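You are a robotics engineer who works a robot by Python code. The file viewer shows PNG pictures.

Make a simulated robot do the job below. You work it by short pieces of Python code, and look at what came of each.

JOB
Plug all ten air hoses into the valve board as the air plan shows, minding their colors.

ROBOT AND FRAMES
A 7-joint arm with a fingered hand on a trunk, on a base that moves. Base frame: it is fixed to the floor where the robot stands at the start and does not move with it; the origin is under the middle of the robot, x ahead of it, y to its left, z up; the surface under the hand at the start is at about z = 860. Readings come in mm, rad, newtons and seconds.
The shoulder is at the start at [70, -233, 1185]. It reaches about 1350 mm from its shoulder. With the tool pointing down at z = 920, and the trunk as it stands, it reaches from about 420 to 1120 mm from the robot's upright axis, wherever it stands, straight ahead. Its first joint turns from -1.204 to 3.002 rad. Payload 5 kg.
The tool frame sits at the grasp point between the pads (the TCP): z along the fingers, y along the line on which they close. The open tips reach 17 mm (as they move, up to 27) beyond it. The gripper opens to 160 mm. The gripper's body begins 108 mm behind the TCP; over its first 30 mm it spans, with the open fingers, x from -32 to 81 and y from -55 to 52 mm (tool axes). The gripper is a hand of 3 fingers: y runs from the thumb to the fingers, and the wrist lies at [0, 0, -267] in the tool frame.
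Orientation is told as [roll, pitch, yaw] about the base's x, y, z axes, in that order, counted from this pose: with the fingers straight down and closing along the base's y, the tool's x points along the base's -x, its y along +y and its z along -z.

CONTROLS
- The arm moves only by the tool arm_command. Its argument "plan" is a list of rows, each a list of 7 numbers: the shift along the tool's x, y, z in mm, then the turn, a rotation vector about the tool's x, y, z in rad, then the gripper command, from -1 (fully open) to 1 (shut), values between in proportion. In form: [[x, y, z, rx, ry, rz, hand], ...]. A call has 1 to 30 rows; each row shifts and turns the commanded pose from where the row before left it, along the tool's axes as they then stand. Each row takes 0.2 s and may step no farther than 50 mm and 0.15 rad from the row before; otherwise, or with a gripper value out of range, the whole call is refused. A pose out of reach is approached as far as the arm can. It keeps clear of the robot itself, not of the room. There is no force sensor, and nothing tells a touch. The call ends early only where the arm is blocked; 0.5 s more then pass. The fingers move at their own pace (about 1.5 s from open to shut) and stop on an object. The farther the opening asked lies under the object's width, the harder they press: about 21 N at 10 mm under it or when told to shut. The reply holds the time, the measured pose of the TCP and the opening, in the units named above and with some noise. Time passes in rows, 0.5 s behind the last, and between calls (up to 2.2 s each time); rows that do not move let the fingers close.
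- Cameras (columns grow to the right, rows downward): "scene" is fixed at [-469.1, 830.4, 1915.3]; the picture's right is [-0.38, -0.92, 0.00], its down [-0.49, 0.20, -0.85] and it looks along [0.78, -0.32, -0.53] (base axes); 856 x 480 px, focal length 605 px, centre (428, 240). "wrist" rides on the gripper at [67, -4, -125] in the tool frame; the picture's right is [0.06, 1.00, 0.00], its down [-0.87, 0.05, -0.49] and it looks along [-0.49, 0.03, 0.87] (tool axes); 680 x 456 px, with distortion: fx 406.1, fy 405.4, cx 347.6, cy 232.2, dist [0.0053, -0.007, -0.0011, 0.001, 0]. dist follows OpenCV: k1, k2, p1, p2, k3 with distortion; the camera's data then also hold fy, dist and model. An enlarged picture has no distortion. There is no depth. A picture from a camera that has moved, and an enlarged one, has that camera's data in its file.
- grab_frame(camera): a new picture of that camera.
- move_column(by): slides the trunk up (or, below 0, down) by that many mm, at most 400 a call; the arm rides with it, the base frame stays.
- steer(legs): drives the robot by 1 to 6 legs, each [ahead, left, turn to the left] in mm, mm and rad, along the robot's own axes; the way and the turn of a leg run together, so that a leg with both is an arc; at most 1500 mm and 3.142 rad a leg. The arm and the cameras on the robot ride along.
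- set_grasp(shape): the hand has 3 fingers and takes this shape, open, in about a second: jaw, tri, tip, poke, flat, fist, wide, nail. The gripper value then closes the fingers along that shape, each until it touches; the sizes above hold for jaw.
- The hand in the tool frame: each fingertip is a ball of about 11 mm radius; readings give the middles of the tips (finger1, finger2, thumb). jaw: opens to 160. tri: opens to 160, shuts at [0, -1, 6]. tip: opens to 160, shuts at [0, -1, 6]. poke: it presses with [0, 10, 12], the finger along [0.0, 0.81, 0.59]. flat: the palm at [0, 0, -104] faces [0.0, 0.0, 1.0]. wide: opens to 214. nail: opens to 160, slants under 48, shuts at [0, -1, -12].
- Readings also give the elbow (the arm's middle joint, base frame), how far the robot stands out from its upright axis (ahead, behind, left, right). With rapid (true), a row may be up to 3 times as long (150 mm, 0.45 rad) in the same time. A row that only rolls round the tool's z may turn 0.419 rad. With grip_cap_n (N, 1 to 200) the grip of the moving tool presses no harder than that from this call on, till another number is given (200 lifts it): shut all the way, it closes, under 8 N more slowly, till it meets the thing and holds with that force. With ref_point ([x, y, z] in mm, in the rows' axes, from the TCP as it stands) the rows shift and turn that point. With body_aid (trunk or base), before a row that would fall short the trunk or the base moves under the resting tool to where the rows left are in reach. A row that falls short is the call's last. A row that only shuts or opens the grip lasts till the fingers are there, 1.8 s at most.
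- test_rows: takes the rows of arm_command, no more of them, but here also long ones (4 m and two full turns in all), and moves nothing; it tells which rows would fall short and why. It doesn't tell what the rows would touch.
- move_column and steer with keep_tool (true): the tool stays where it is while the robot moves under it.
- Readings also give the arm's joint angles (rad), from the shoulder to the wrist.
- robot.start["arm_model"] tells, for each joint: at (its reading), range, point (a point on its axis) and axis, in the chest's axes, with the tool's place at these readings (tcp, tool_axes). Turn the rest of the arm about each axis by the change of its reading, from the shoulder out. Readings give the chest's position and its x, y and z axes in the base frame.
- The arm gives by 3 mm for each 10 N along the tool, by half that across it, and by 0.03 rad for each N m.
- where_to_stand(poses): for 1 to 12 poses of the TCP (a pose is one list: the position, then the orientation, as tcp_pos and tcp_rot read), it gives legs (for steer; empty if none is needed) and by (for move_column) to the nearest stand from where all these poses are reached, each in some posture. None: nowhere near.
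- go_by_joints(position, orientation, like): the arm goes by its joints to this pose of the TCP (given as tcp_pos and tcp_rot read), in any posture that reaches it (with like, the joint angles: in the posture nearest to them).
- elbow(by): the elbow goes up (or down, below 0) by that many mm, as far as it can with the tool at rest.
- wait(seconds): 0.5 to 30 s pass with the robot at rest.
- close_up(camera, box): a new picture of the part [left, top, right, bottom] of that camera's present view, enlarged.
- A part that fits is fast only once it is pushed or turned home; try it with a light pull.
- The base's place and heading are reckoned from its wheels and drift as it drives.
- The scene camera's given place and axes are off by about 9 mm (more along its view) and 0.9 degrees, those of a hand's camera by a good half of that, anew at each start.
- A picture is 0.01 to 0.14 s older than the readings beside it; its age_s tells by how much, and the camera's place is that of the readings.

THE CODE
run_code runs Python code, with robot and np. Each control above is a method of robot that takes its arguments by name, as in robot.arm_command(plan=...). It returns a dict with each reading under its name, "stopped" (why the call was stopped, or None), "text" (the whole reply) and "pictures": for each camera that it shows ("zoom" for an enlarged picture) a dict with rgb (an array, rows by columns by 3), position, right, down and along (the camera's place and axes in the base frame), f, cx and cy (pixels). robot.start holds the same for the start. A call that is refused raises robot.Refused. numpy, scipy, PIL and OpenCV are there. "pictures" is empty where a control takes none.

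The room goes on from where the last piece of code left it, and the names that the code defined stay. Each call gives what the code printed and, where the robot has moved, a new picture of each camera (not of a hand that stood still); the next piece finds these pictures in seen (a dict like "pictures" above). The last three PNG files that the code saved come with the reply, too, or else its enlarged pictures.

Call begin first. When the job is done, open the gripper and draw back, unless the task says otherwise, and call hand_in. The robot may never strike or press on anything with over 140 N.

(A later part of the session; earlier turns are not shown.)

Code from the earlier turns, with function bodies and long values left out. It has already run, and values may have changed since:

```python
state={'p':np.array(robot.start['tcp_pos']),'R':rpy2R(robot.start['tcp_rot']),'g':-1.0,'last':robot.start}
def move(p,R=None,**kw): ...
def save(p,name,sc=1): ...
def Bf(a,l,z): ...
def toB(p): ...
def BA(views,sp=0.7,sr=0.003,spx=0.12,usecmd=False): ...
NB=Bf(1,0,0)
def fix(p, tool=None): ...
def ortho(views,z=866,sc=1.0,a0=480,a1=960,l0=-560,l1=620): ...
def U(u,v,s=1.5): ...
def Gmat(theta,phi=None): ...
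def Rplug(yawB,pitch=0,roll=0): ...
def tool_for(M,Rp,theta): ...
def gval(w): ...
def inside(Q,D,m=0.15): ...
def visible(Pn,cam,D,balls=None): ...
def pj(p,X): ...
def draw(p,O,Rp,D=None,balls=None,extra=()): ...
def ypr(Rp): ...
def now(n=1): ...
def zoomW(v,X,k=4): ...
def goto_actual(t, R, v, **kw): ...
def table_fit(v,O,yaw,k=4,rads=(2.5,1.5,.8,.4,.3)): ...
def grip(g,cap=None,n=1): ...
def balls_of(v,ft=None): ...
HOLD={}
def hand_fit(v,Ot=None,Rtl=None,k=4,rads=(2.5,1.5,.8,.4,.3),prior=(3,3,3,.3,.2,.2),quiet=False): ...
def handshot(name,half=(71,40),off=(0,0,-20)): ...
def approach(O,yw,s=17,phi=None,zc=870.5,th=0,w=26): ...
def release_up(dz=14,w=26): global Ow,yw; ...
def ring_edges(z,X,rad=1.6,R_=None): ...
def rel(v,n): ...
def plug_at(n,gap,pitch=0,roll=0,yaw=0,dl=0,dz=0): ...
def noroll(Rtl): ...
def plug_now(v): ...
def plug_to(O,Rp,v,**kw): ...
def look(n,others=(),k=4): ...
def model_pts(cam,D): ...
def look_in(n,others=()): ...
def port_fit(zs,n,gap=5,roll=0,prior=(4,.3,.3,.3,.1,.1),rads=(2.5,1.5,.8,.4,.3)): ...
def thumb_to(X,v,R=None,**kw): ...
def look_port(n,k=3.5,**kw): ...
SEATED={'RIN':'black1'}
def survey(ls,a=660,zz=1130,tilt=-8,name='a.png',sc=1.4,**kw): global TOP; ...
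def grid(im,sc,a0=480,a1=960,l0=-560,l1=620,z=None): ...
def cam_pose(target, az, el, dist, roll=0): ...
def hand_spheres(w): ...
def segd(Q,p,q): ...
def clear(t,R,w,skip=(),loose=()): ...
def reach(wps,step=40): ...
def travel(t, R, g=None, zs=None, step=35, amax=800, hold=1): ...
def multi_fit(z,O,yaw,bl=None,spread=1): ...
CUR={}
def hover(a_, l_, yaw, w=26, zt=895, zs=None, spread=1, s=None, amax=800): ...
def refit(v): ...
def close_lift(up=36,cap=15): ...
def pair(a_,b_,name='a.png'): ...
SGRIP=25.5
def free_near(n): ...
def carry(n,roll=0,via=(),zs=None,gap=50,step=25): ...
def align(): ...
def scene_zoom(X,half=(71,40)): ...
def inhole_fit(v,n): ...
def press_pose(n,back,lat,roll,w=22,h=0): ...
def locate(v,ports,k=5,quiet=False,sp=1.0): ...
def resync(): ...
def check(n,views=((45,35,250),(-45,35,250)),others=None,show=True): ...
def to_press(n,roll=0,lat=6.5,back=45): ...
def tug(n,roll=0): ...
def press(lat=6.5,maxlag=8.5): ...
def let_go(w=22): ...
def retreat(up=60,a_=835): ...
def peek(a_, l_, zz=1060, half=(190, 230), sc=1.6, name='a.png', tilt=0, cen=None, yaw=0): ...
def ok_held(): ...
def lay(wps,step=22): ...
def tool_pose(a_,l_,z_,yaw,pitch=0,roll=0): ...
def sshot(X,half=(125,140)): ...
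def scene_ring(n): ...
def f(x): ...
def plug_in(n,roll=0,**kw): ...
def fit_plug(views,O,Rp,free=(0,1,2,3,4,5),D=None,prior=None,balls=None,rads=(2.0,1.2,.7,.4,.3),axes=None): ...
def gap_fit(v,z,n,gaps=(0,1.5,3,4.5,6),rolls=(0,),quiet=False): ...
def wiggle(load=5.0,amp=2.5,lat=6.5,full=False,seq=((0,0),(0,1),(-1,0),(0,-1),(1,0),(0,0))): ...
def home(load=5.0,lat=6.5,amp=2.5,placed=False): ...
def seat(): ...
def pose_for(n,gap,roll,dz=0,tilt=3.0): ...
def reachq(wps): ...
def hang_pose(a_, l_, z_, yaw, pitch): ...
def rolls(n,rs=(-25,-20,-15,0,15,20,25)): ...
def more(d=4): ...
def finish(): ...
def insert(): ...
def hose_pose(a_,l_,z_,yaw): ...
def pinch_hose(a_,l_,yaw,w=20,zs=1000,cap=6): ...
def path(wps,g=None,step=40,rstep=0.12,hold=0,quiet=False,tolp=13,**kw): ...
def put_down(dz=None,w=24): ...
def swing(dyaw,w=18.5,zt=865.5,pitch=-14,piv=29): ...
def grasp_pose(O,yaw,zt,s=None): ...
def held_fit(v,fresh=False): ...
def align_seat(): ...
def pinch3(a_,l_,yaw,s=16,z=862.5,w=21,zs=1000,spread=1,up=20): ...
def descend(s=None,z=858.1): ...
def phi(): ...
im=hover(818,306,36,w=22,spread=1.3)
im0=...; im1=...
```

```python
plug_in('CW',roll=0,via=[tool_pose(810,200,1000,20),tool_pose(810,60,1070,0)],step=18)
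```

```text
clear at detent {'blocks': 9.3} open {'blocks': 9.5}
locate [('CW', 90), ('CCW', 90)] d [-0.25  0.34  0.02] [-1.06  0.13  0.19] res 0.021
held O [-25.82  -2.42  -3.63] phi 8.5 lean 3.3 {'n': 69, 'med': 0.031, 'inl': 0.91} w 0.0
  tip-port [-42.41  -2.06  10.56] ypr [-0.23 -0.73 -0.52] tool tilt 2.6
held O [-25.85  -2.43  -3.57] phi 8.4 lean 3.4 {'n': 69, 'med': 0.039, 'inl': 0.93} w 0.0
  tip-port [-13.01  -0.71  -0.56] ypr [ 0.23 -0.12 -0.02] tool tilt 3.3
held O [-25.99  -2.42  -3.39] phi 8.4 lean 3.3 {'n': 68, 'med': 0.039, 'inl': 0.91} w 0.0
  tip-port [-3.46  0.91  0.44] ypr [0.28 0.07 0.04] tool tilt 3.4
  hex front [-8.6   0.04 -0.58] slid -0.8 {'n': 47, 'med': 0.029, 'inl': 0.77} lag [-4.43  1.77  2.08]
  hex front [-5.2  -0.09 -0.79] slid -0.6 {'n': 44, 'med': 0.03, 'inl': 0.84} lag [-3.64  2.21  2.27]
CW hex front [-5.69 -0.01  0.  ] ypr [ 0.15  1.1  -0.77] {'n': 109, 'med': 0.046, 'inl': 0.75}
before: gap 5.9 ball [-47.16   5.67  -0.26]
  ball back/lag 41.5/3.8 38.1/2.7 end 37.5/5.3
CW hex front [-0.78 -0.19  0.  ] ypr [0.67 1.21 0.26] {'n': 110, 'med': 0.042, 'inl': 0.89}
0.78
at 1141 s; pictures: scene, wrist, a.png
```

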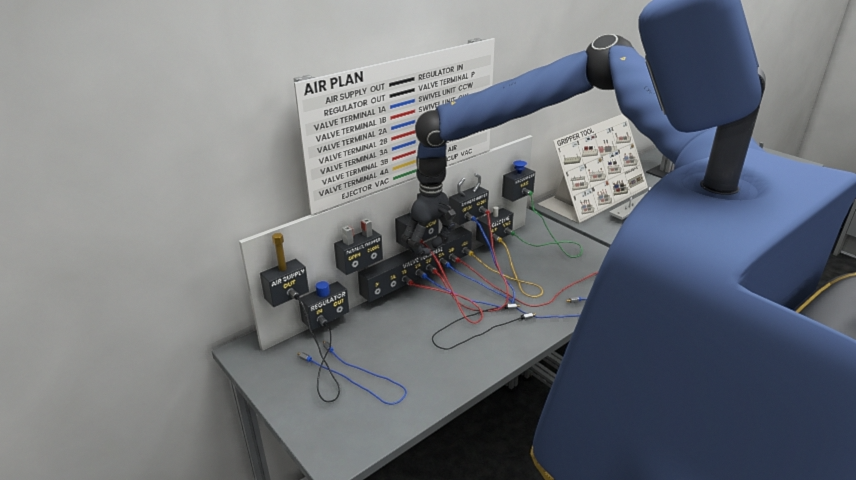

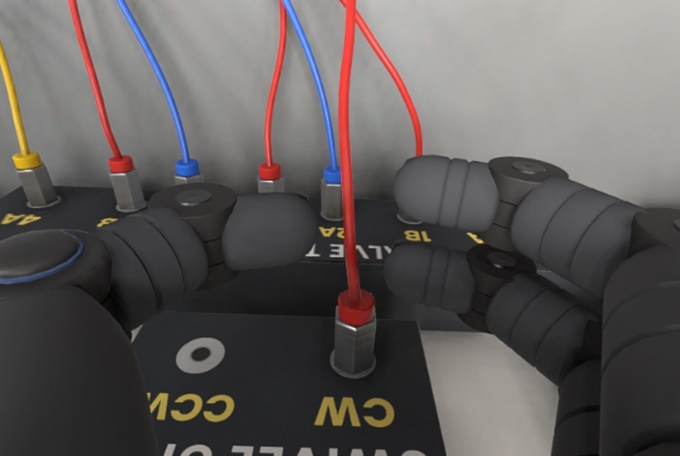

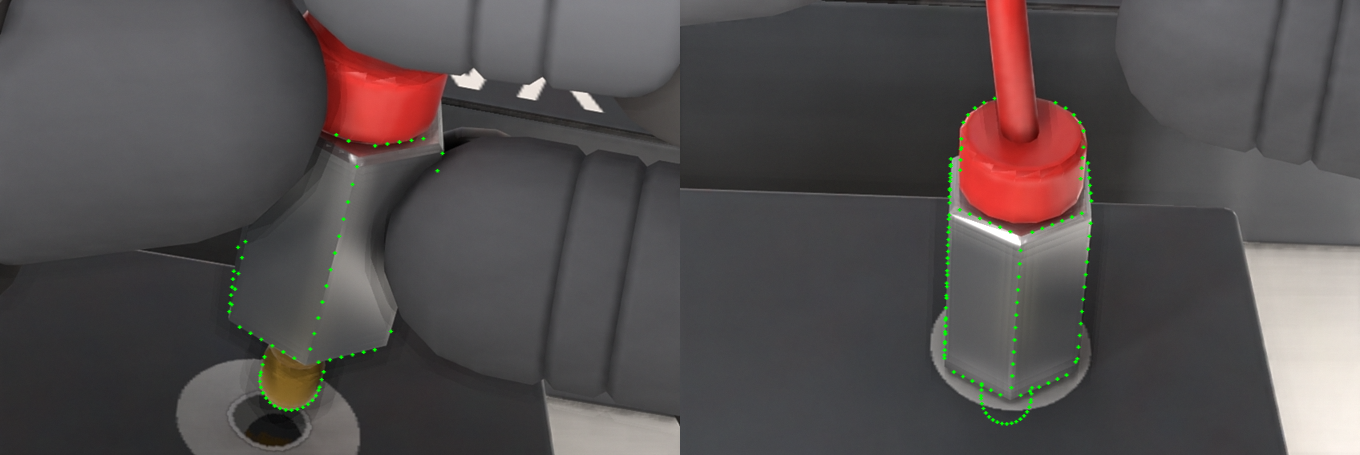

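```python
retreat(up=60,a_=810)
im0,im1=pinch_hose(735,354,20,zs=1100)
path([hose_pose(700,320,876,28),hose_pose(650,262,872,38)],step=10,hold=2,quiet=True)
move(state['p']-[0,0,5],quiet=True)
grip(gval(22),cap=200,n=2)
move(state['p']+[0,0,50],step=12,quiet=True)
v=peek(650,320,zz=1080,half=(190,200),cen=720,sc=1.9)
```

```text
grip w 20.7 [[15.1, 20.8, -12.5], [-14.5, 22.1, -11.0], [-0.5, -22.4, -12.9]] [654.2  256.09 865.2 ]
at 1164 s; pictures: scene, wrist, a.png
```

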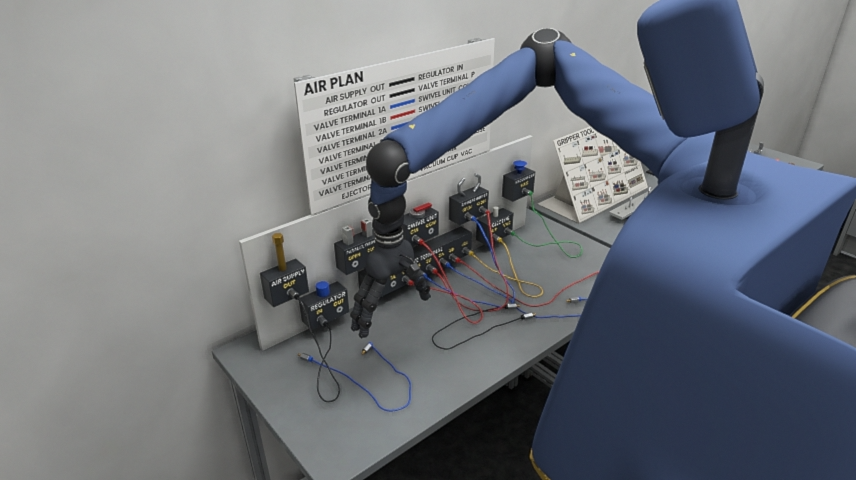

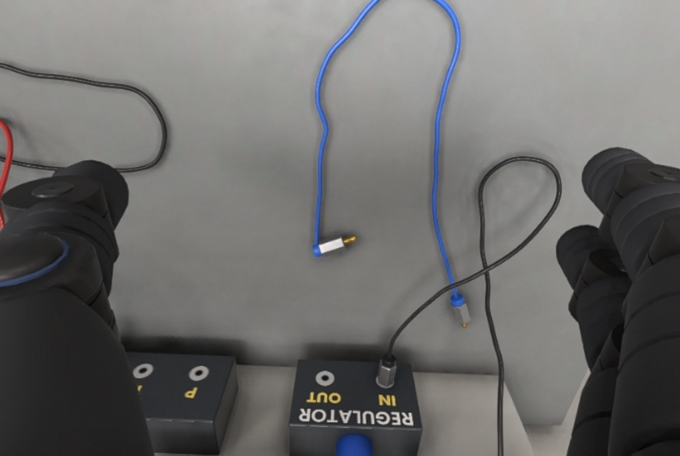

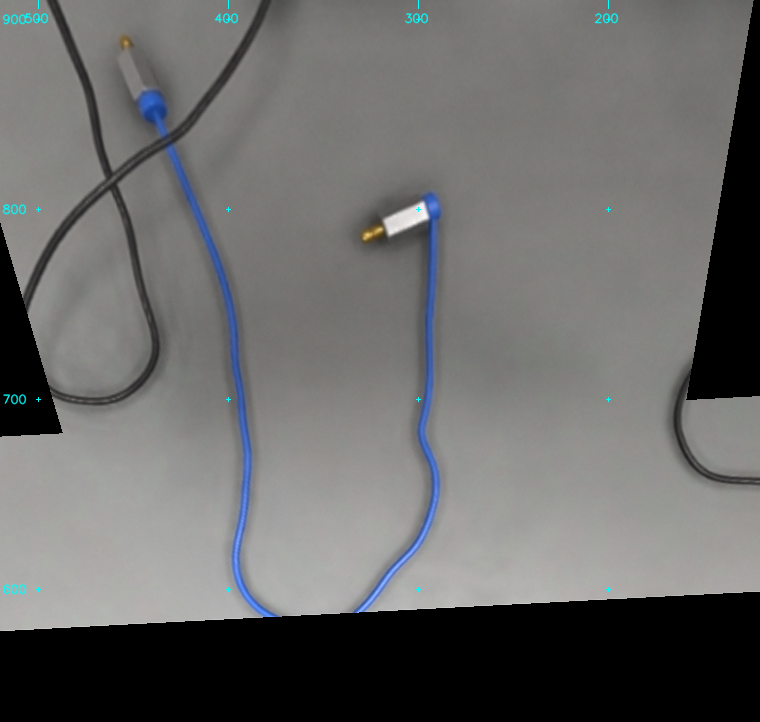

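```python
grip(gval(24),n=3)
move(*hose_pose(760,300,1000,60),quiet=True)
im=hover(789,318,115,w=24,zs=960,spread=1.4)
if CUR['q']['inl']>.55 and CUR['q']['n']>95:
    im0,im1=swing(-122)
    b=toB(CUR['O']);im=hover(b[0],b[1],CUR['yaw']+10,w=22,spread=1.5);pair(im0,im)
else: save(im,'a.png')
```

```text
grip w 24.6 [[14.7, 22.8, -12.4], [-14.9, 22.5, -12.0], [0.0, -24.6, -13.7]] [ 656.66  316.97 1077.9 ]
clear at grasp {'blocks': 40.4}
plug [789.28 317.73 867.4 ] [114.17  -0.02  -0.8 ] {'n': 132, 'med': 0.111, 'inl': 0.61}
grip w 18.6 [[15.0, 19.6, -11.9], [-14.1, 19.5, -12.5], [0.3, -21.3, -12.3]] [801.47 291.12 889.9 ]
grip w 23.9 [[14.7, 22.6, -11.7], [-14.8, 23.1, -10.7], [-0.1, -24.9, -13.0]] [806.47 292.4  866.7 ]
clear at grasp {'blocks': 66.8}
plug [836.98 293.3  867.4 ] [13.95  0.36 -0.72] {'n': 132, 'med': 0.066, 'inl': 0.82}
at 1184 s; pictures: scene, wrist, a.png
```

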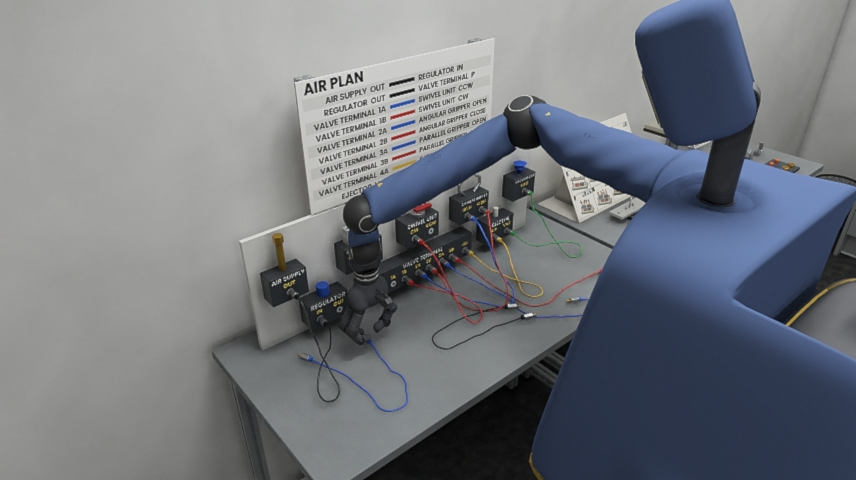

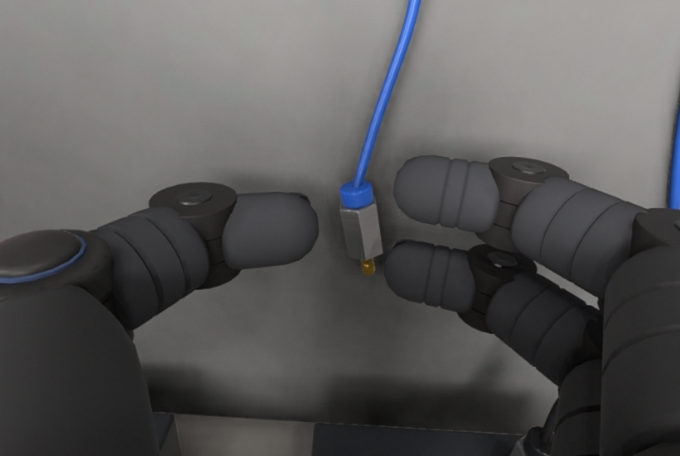

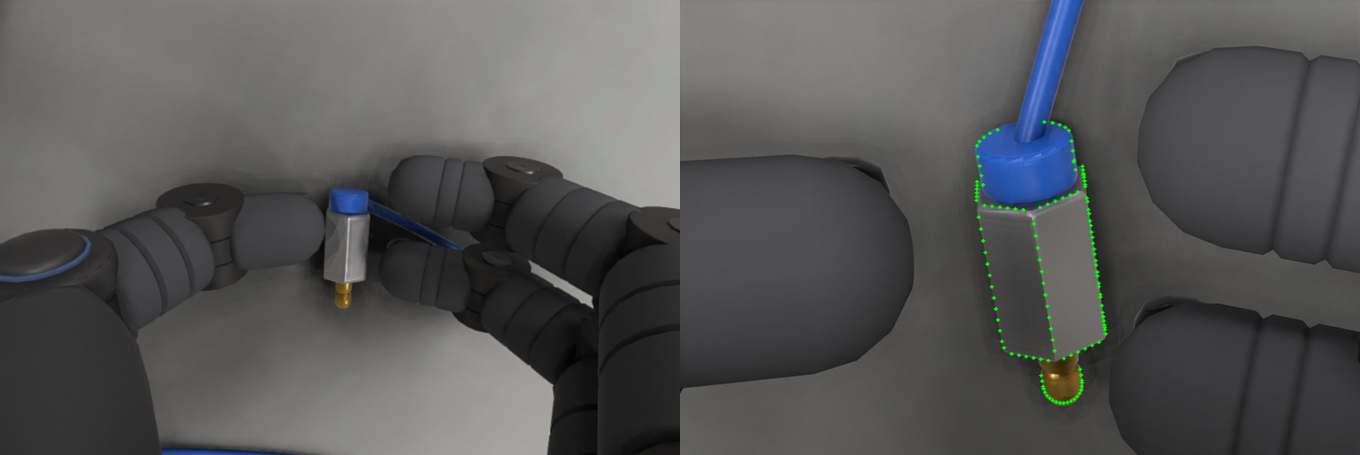

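```python
im0,im1=pinch3(837,293.3,14,s=16,up=12)
b=toB(state['p']);path([hose_pose(b[0]+4,b[1]-8,877,-12)],step=8,rstep=.1,hold=1,quiet=True);put_down(w=22)
im=hover(843,281,-12,w=22,spread=1.3);a_=CUR['v']['rgb']
if CUR['q']['inl']>.55 and CUR['q']['n']>100:
    im0=descend();im1=close_lift(up=30);pair(a_,im1);print(ok_held())
    rolls('1A',(-25,-22,-18))
else: save(im,'a.png')
```

```text
clear at grasp {'blocks': 50.6}
plug [836.26 292.96 867.4 ] [13.99 -0.    0.19] {'n': 133, 'med': 0.058, 'inl': 0.67}
down: O in tool [-15.41  -0.77  -4.49] tcp z 862.7 {'n': 132, 'med': 0.065, 'inl': 0.7} lag [-4.69  4.03  4.39]
7.5 [[15.9, 12.8, -12.3], [-14.9, 14.0, -11.8], [0.4, -16.6, -13.5]]
clear at grasp {'blocks': 53.4}
plug [840.38 276.81 867.4 ] [-13.56   0.05  -1.85] {'n': 134, 'med': 0.065, 'inl': 0.69}
down: O in tool [-26.58  -0.59  -8.85] tcp z 858.1 {'n': 132, 'med': 0.044, 'inl': 0.83} lag [-4.26  4.29  3.93]
held O [-28.9   -0.47  -3.13] phi 1.5 lean 2.9 {'n': 78, 'med': 0.051, 'inl': 0.88} w 1.3
[[15.7, 4.4, -12.5], [-14.6, 13.4, -11.1], [-0.4, -15.0, -13.4]]
True
-25 {'blocks': 7.1, '1B': 12.3} {'blocks': 7.1, '1B': 10.3} {'blocks': 22.2, '1B': 13.7}
-22 {'blocks': 7.3, '1B': 10.8} {'blocks': 7.3, '1B': 8.7} {'blocks': 22.2, '1B': 12.7}
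-18 {'blocks': 7.4, '1B': 8.8} {'blocks': 7.4, '1B': 6.7} {'blocks': 22.2, '1B': 11.5}
at 1201 s; pictures: scene, wrist, a.png
```

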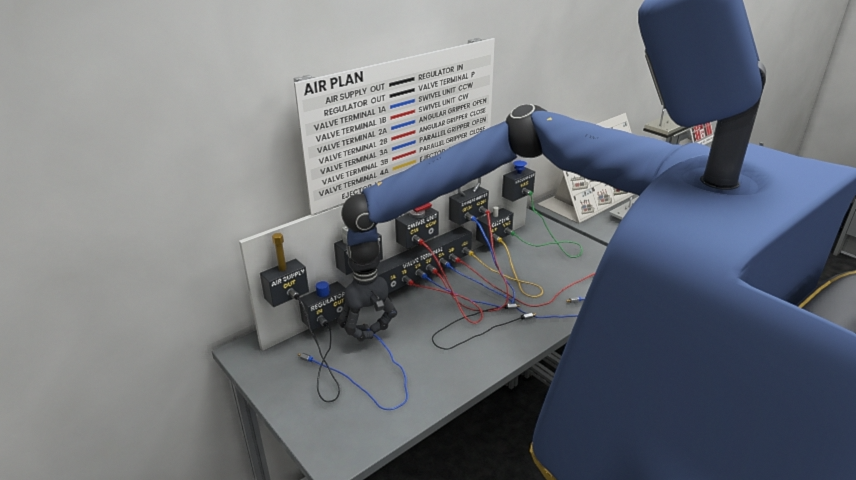

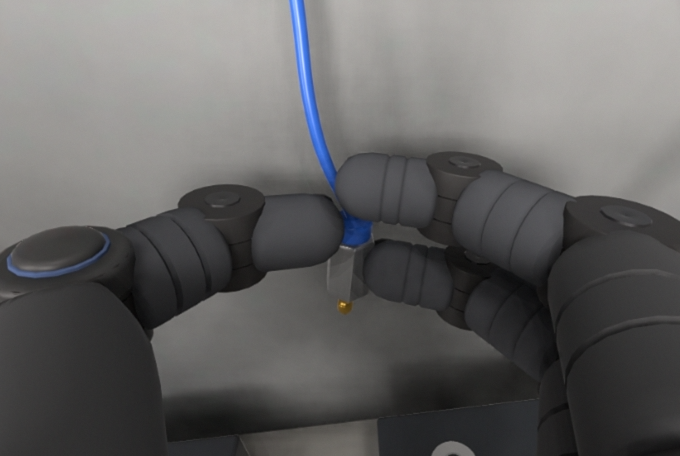

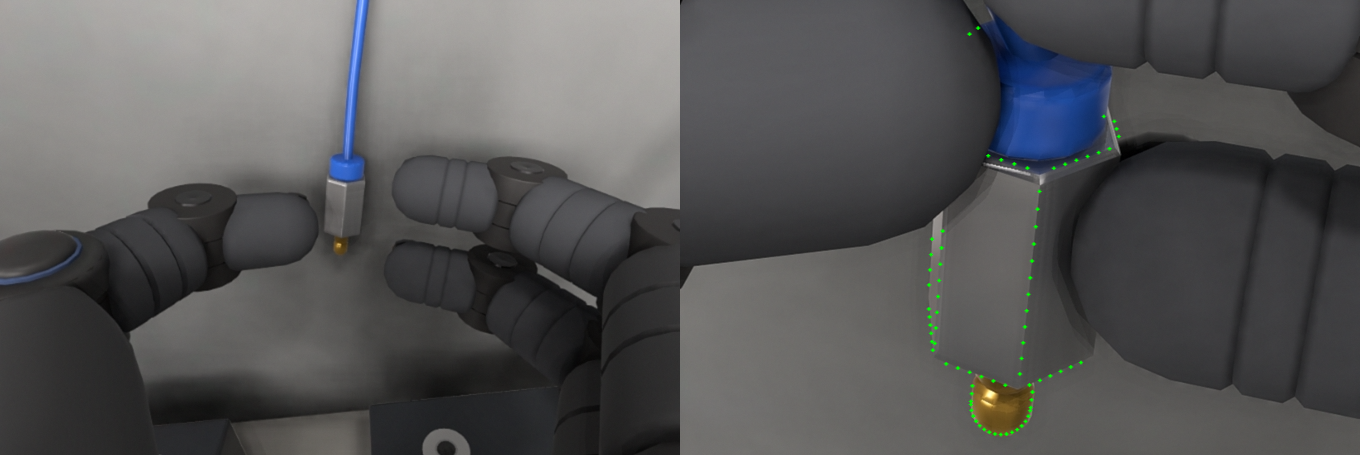

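```python
wps=[tool_pose(720,200,940,-30),tool_pose(580,40,950,-65),tool_pose(500,-125,950,-85)]
print(reachq(wps))
if reach(wps):
    path(wps,step=16,rstep=.1,hold=2,quiet=True)
im=held_fit(now(),True)
pair(im,sshot(Bf(740,300,880),(110,75)))
```

```text
every row is in reach
held O [-29.1   -0.77  -2.7 ] phi 4.0 lean 2.6 {'n': 73, 'med': 0.082, 'inl': 0.7} w 0.0
at 1209 s; pictures: scene, wrist, a.png
```

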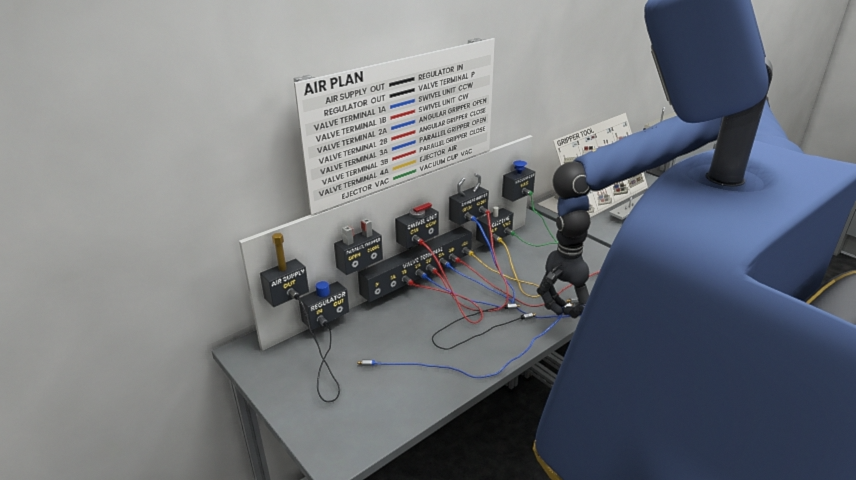

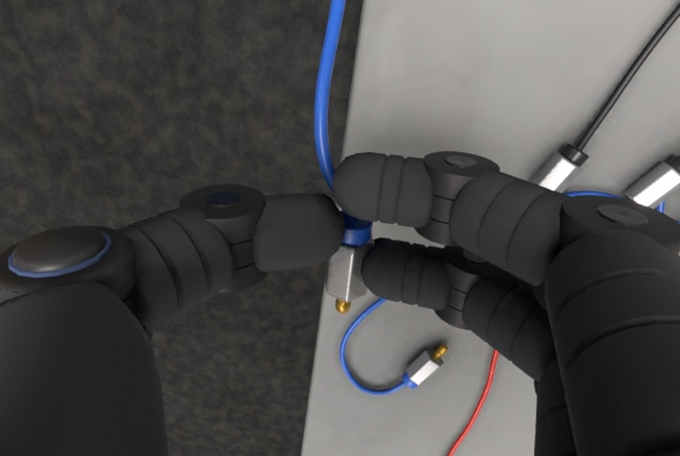

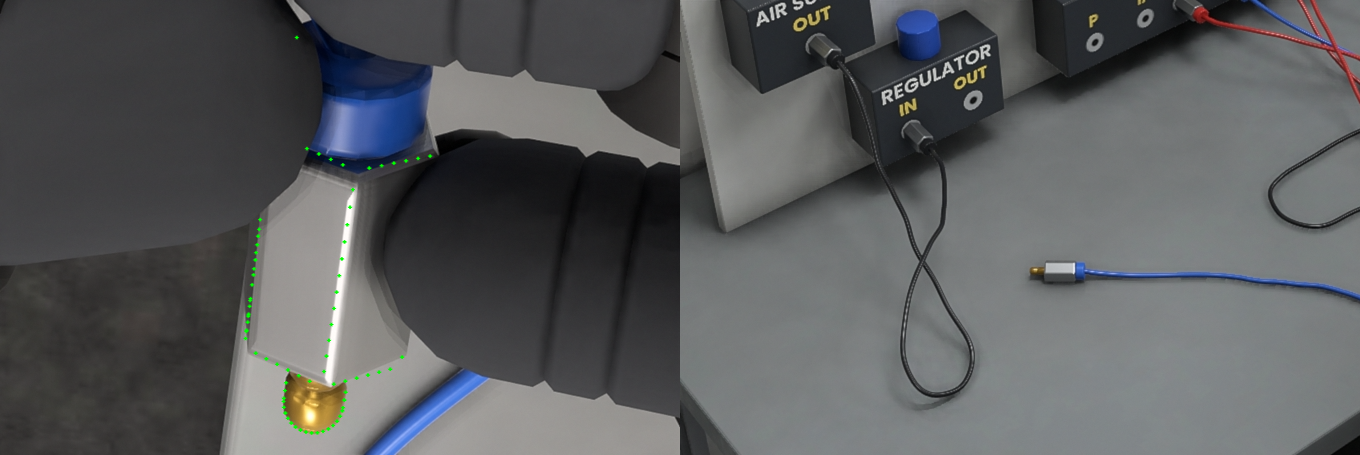

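```python
path([tool_pose(560,20,1020,-50),tool_pose(660,150,1010,-10),tool_pose(780,160,970,0)],step=18,rstep=.1,hold=2,quiet=True)
im=held_fit(now(),True)
if ok_held(): plug_in('1A',roll=-21,zs=950,step=18)
else: save(im,'a.png')
```

```text
held O [-29.09  -0.98  -2.69] phi 3.0 lean 2.8 {'n': 74, 'med': 0.062, 'inl': 0.86} w 0.0
clear at detent {'blocks': 7.2, '1B': 10.4} open {'blocks': 7.2, '1B': 8.4}
locate [('1A', 90), ('P', 90)] d [ 0.65  0.57 -1.12] [ 0.27 -1.95  0.17] res 0.056
held O [-28.55  -0.72  -2.89] phi 3.6 lean 2.2 {'n': 69, 'med': 0.041, 'inl': 0.87} w 0.0
  tip-port [-46.95  -3.72  11.02] ypr [ -0.24   0.62 -21.4 ] tool tilt 2.7
held O [-28.28  -0.72  -3.26] phi 3.5 lean 2.1 {'n': 69, 'med': 0.038, 'inl': 0.93} w 0.0
  tip-port [-11.96   0.05  -0.96] ypr [  0.34   0.67 -20.92] tool tilt 2.9
held O [-28.23  -0.7   -3.34] phi 3.5 lean 2.2 {'n': 69, 'med': 0.038, 'inl': 0.91} w 0.0
  tip-port [-2.75 -0.14  1.11] ypr [  0.37   0.95 -21.18] tool tilt 3.2
  hex front [-8.49 -0.24 -0.59] slid -0.6 {'n': 46, 'med': 0.028, 'inl': 0.89} lag [-3.01  4.36  2.19]
  hex front [-5.96  0.1  -0.06] slid -0.2 {'n': 47, 'med': 0.029, 'inl': 0.91} lag [-1.58  3.77  1.77]
1A hex front [-5.22  0.12  0.  ] ypr [ -0.01   0.15 -26.7 ] {'n': 107, 'med': 0.042, 'inl': 0.79}
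before: gap 5.7 ball [-47.71   5.89   0.55]
  ball back/lag 42.2/4.8 38.7/2.5 37.6/4.8 end 37.0/5.6
1A hex front [-0.84 -0.07  0.  ] ypr [  1.81   0.52 -28.08] {'n': 109, 'med': 0.06, 'inl': 0.83}
0.84
at 1233 s; pictures: scene, wrist, a.png
```

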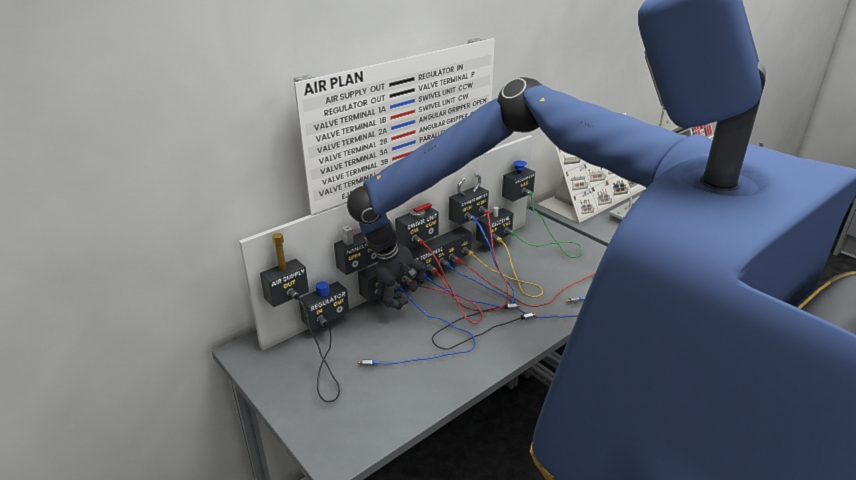

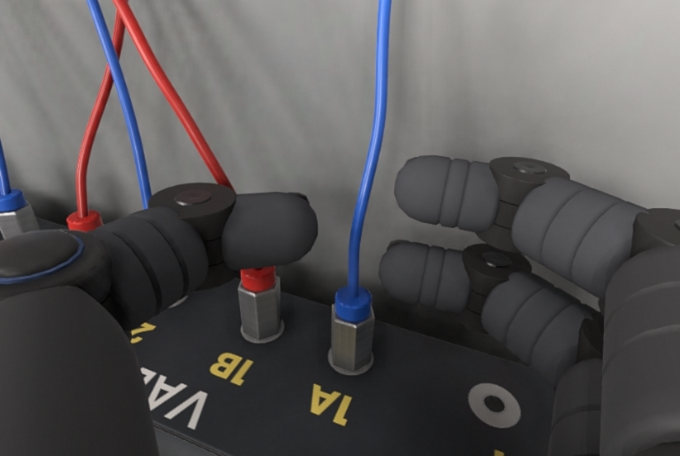

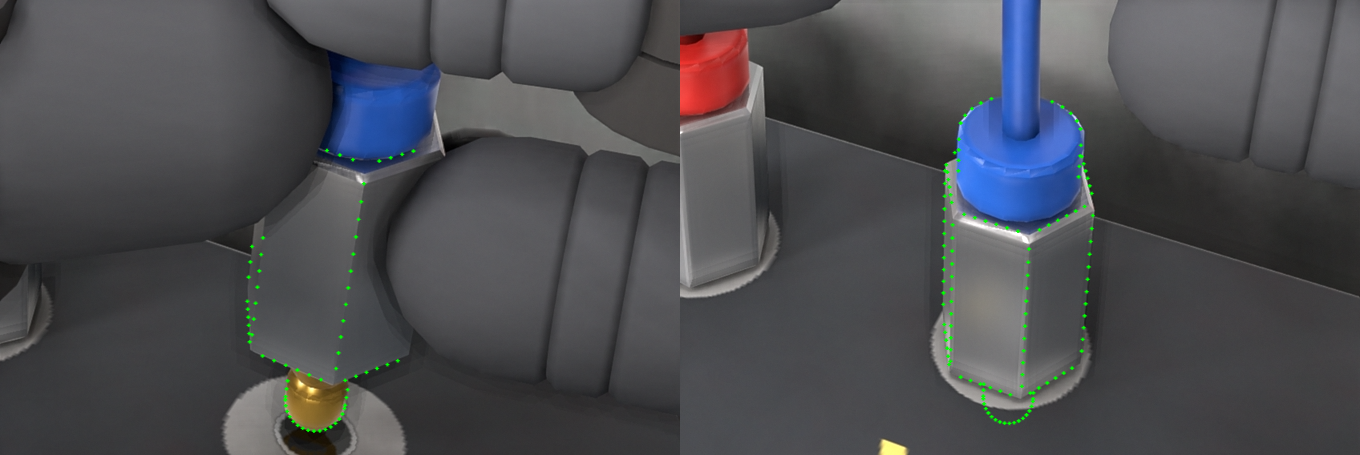

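```python
retreat(up=60,a_=810)
v=peek(640,260,zz=1100,half=(190,240),cen=720,sc=1.7)
```

```text
at 1238 s; pictures: scene, wrist, a.png
```

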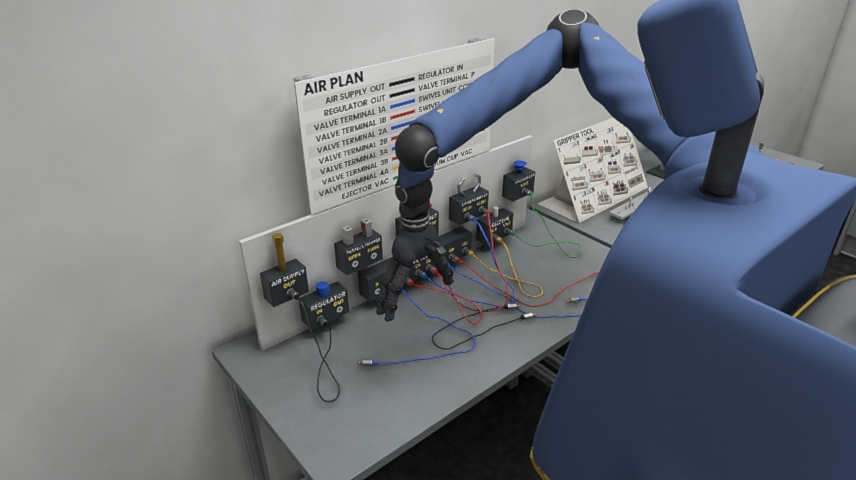

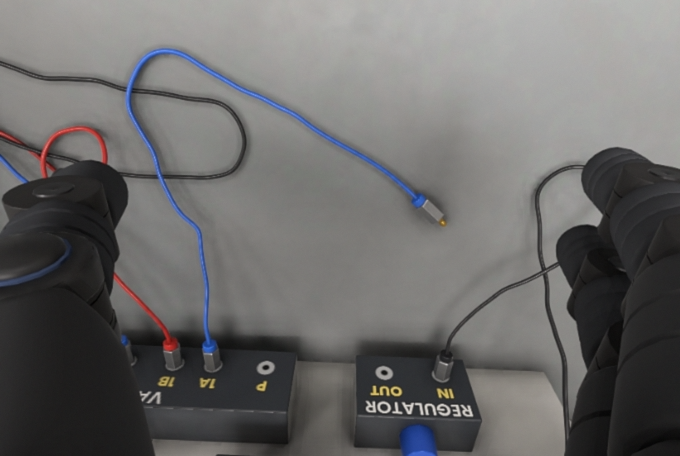

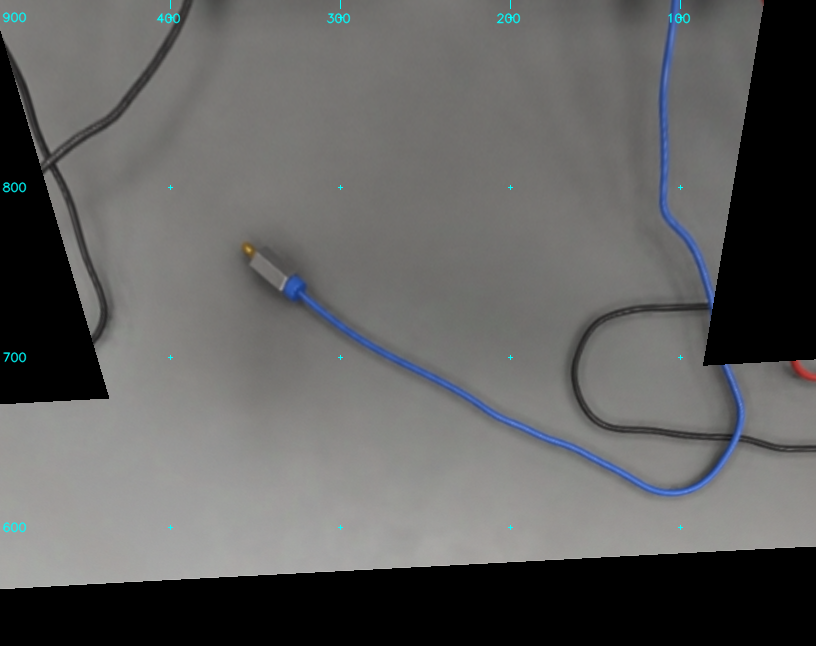

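```python
grip(gval(22),n=3)
im=hover(758,349,50,w=22,zs=980,spread=1.3)
if CUR['q']['inl']>.55 and CUR['q']['n']>100:
    im0=descend();im1=close_lift(up=30);pair(im0,im1);print(ok_held())
    rolls('CCW',(10,15,20))
else: save(im,'a.png')
```

```text
grip w 21.8 [[14.3, 22.7, -12.2], [-14.9, 22.1, -11.8], [0.4, -22.7, -12.1]] [ 645.87  256.25 1099.6 ]
clear at grasp {'blocks': 109.7}
plug [757.05 346.31 867.4 ] [50.02  0.   -0.18] {'n': 134, 'med': 0.072, 'inl': 0.72}
down: O in tool [-26.89  -1.18  -7.58] tcp z 859.2 {'n': 132, 'med': 0.081, 'inl': 0.7} lag [-2.72  5.92  2.02]
down: O in tool [-23.97  -1.6   -9.5 ] tcp z 857.5 {'n': 117, 'med': 0.051, 'inl': 0.78} lag [-2.49  5.45  2.62]
held O [-24.35  -1.36  -3.36] phi 4.4 lean 5.1 {'n': 70, 'med': 0.038, 'inl': 0.86} w 0.1
[[15.3, 6.1, -12.1], [-15.3, 13.7, -11.7], [-0.6, -14.5, -13.0]]
True
10 {'blocks': 6.9, 'CW': 9.3} {'blocks': 7.5, 'CW': 5.3} {'blocks': 25.5, 'CW': 12.8}
15 {'blocks': 6.9, 'CW': 13.0} {'blocks': 7.5, 'CW': 9.7} {'blocks': 25.5, 'CW': 14.8}
20 {'blocks': 6.9} {'blocks': 7.5, 'CW': 14.2} {'blocks': 25.5}
at 1252 s; pictures: scene, wrist, a.png
```

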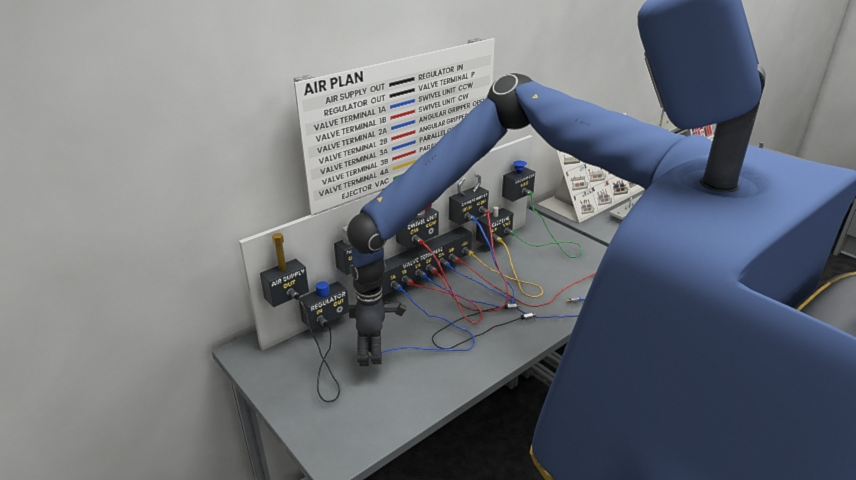

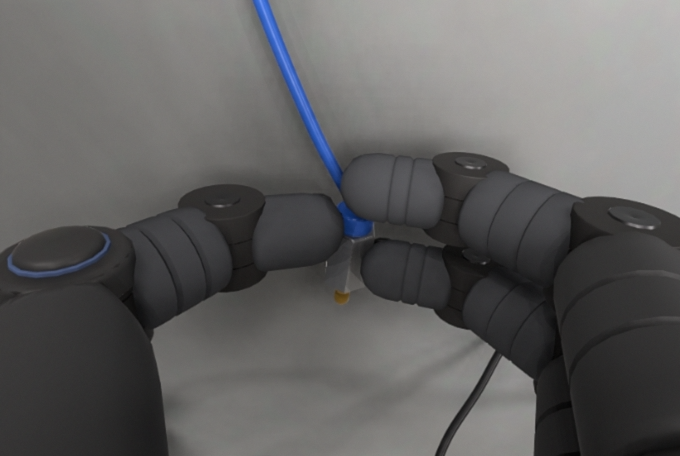

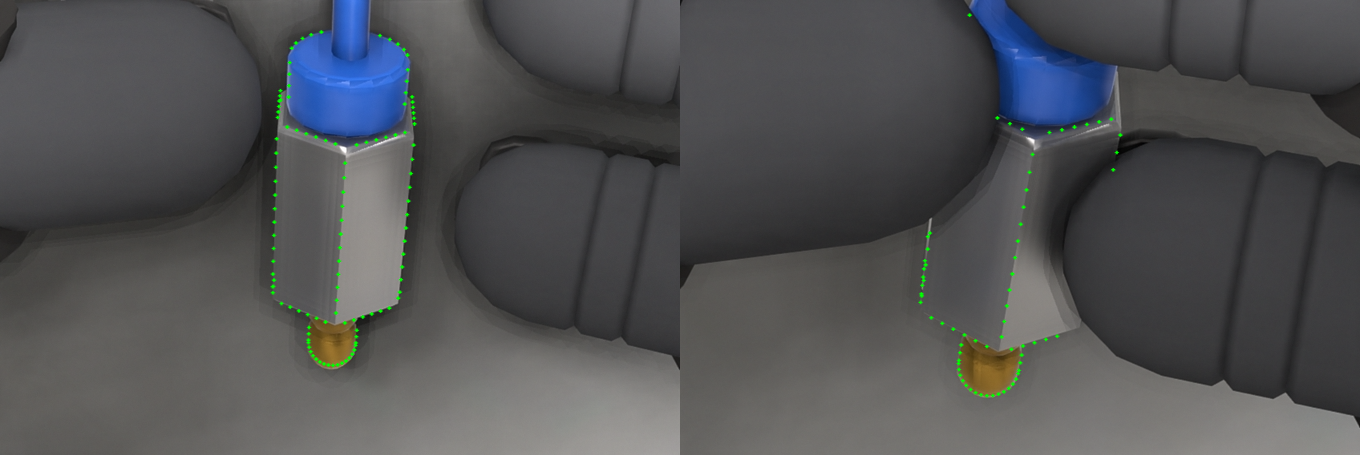

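```python
path([tool_pose(750,230,1020,25),tool_pose(760,80,1095,0),tool_pose(780,-20,1090,0)],step=18,rstep=.1,hold=1,quiet=True)
plug_in('CCW',roll=16,zs=1065,step=16)
```

```text
clear at detent {'blocks': 6.9, 'CW': 13.7} open {'blocks': 7.5, 'CW': 10.6}
locate [('CCW', 90)] d [0.24 0.21 0.37] [ 0.    0.02 -0.03] res 0.020
held O [-24.25  -1.14  -3.23] phi 4.6 lean 4.1 {'n': 69, 'med': 0.031, 'inl': 0.91} w 0.2
  tip-port [-47.6   -4.36  11.61] ypr [-0.81  0.41 15.5 ] tool tilt 4.7
held O [-24.22  -1.16  -3.27] phi 4.6 lean 4.1 {'n': 68, 'med': 0.024, 'inl': 0.97} w 0.2
  tip-port [-10.88   1.67  -0.49] ypr [ 0.29 -0.01 16.21] tool tilt 4.0
held O [-24.23  -1.16  -3.26] phi 4.6 lean 4.1 {'n': 69, 'med': 0.037, 'inl': 0.88} w 0.2
  tip-port [-3.89 -0.76  0.07] ypr [-0.26  0.25 15.94] tool tilt 4.4
  hex front [-8.21 -0.37  0.89] slid -0.4 {'n': 48, 'med': 0.046, 'inl': 0.88} lag [-2.03  3.72  0.46]
  hex front [-6.19 -0.48  0.44] slid -0.3 {'n': 47, 'med': 0.091, 'inl': 0.72} lag [-0.08  4.24  1.05]
CCW hex front [-4.97  0.09  0.  ] ypr [-0.48  2.63 14.77] {'n': 109, 'med': 0.076, 'inl': 0.68}
before: gap 5.3 ball [-48.     6.21   0.99]
  ball back/lag 39.3/2.3 38.3/4.8 end 38.0/5.7
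CCW hex front [-0.96 -0.05  0.  ] ypr [ 0.1   2.62 12.85] {'n': 110, 'med': 0.058, 'inl': 0.76}
0.96
at 1275 s; pictures: scene, wrist, a.png
```

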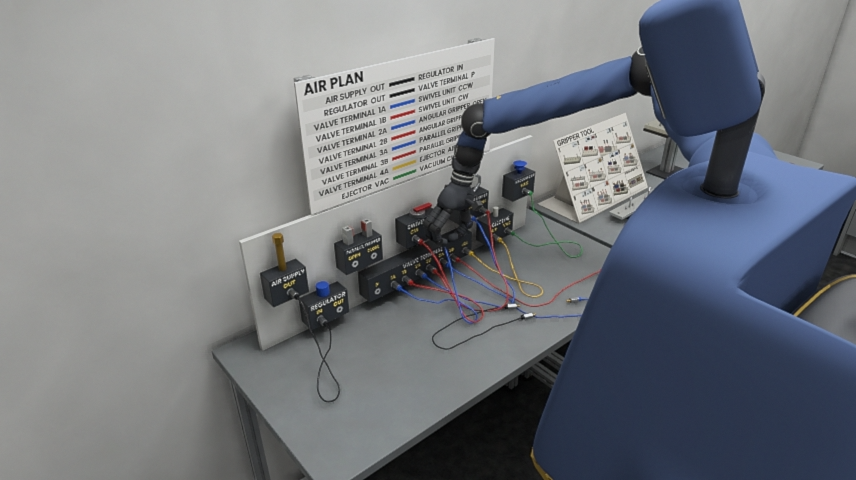

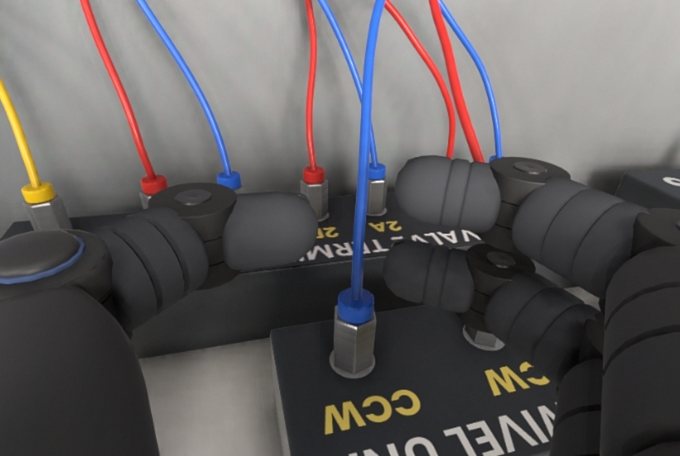

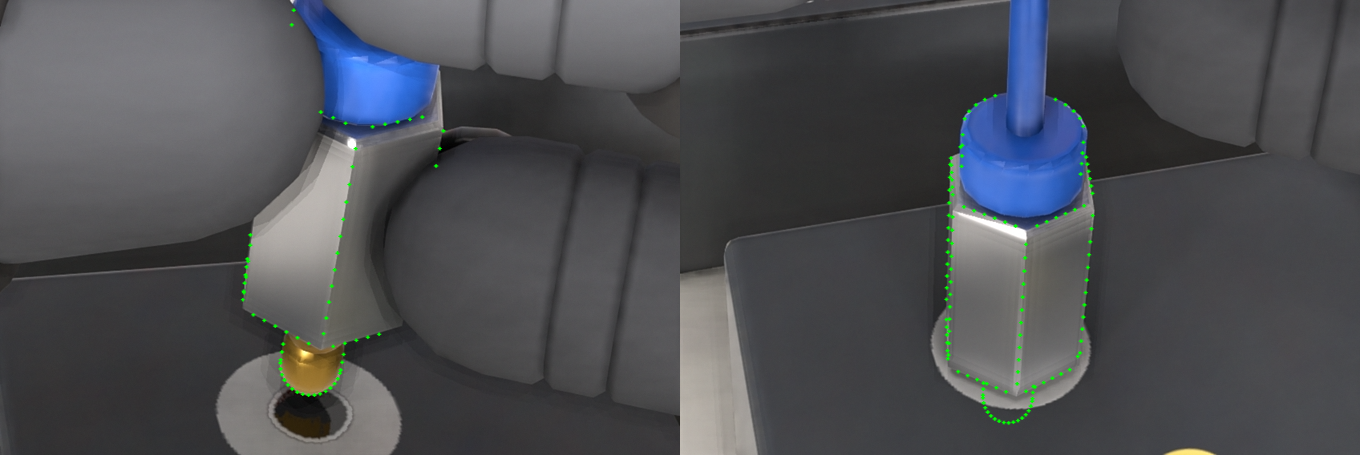

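```python
im0,im1=tug('CCW',16)
move(state['p']-NB*8,step=4,quiet=True)
retreat(up=70,a_=780)
v=peek(570,-60,zz=1110,half=(170,260),cen=660,sc=1.9,tilt=0)
```

```text
{'blocks': 5.0, 'CW': 5.6}
grip w 8.9 [[14.4, 8.5, -12.0], [-15.6, 16.1, -10.7], [0.7, -21.2, -13.7]] [ 887.38   -8.74 1028.3 ]
grip w 5.5 [[15.8, 8.2, -12.3], [-14.6, 14.7, -11.2], [0.3, -18.2, -12.8]] [ 887.22   -8.9  1028.8 ]
CCW hex front [-0.91  0.24  0.  ] ypr [-1.12  1.91 13.7 ] {'n': 90, 'med': 0.065, 'inl': 0.77}
CCW hex front [-3.14 -0.16  0.  ] ypr [1.77 1.39 7.12] {'n': 72, 'med': 0.089, 'inl': 0.69}
grip w 19.6 [[15.1, 20.9, -12.8], [-14.9, 21.8, -11.7], [0.5, -22.3, -13.5]] [ 879.17  -10.92 1029.9 ]
CCW hex front [-1.15 -0.2   0.  ] ypr [ 1.76  2.75 10.57] {'n': 109, 'med': 0.075, 'inl': 0.72}
at 1288 s; pictures: scene, wrist, a.png
```

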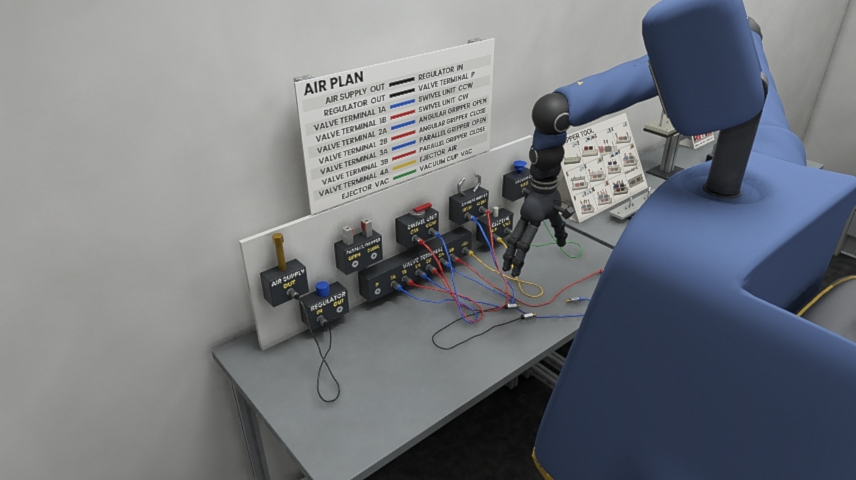

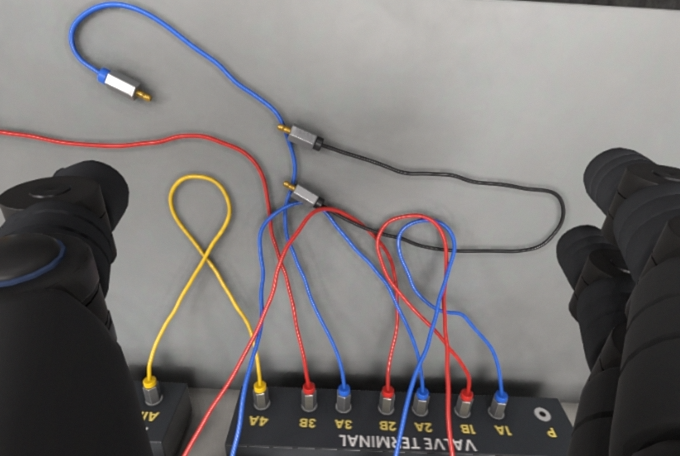

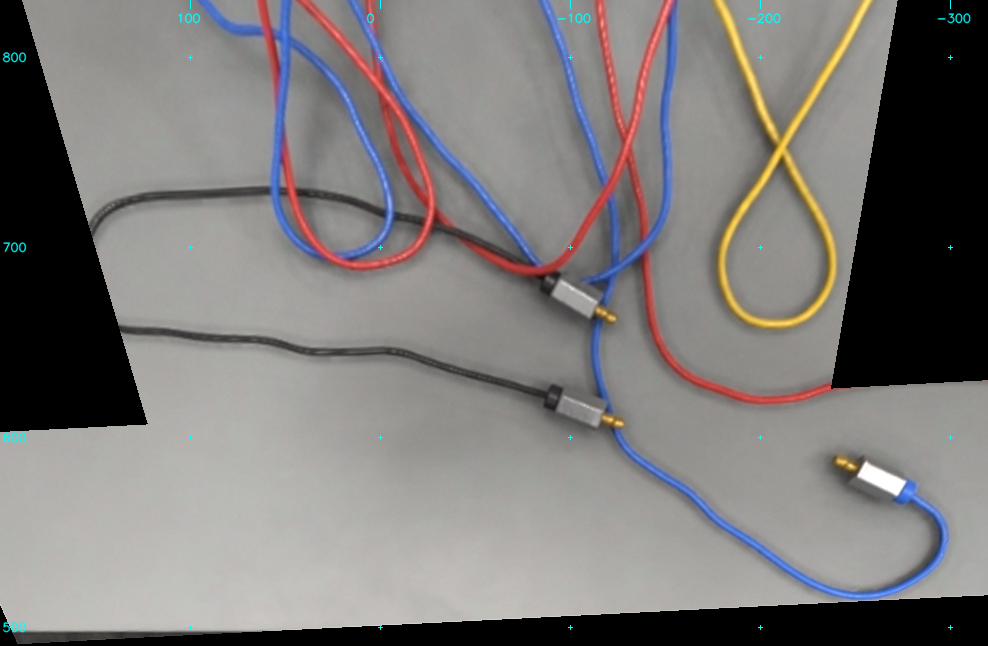

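```python
grip(gval(21),n=3)
move(*hose_pose(590,-90,1000,-55),quiet=True)
im0,im1=pinch3(611,-116,-107,s=17,z=865,zs=960,spread=1.2)
pair(im0,im1)
wps=[hose_pose(595,-50,915,-75),hose_pose(570,80,930,-5),hose_pose(545,300,930,65),hose_pose(530,450,930,85),hose_pose(520,630,930,92)]
print(reachq(wps))
```

```text
grip w 20.3 [[15.4, 20.8, -10.5], [-14.1, 21.3, -12.2], [0.2, -22.9, -13.3]] [ 571.46  -62.9  1109.6 ]
clear at grasp {'blocks': 214.1}
plug [ 612.08 -116.66  867.4 ] [-111.32   -0.07   -0.34] {'n': 132, 'med': 0.086, 'inl': 0.7}
down: O in tool [-17.6   -0.82  -1.13] tcp z 866.0 {'n': 131, 'med': 0.092, 'inl': 0.72} lag [-1.07  5.98 -2.4 ]
down: O in tool [-17.86  -0.85  -1.45] tcp z 865.7 {'n': 132, 'med': 0.09, 'inl': 0.73} lag [-1.18  4.98 -3.06]
7.9 [[15.0, 13.2, -13.3], [-15.4, 14.4, -11.0], [-0.1, -17.1, -12.7]]
every row is in reach
at 1302 s; pictures: scene, wrist, a.png
```

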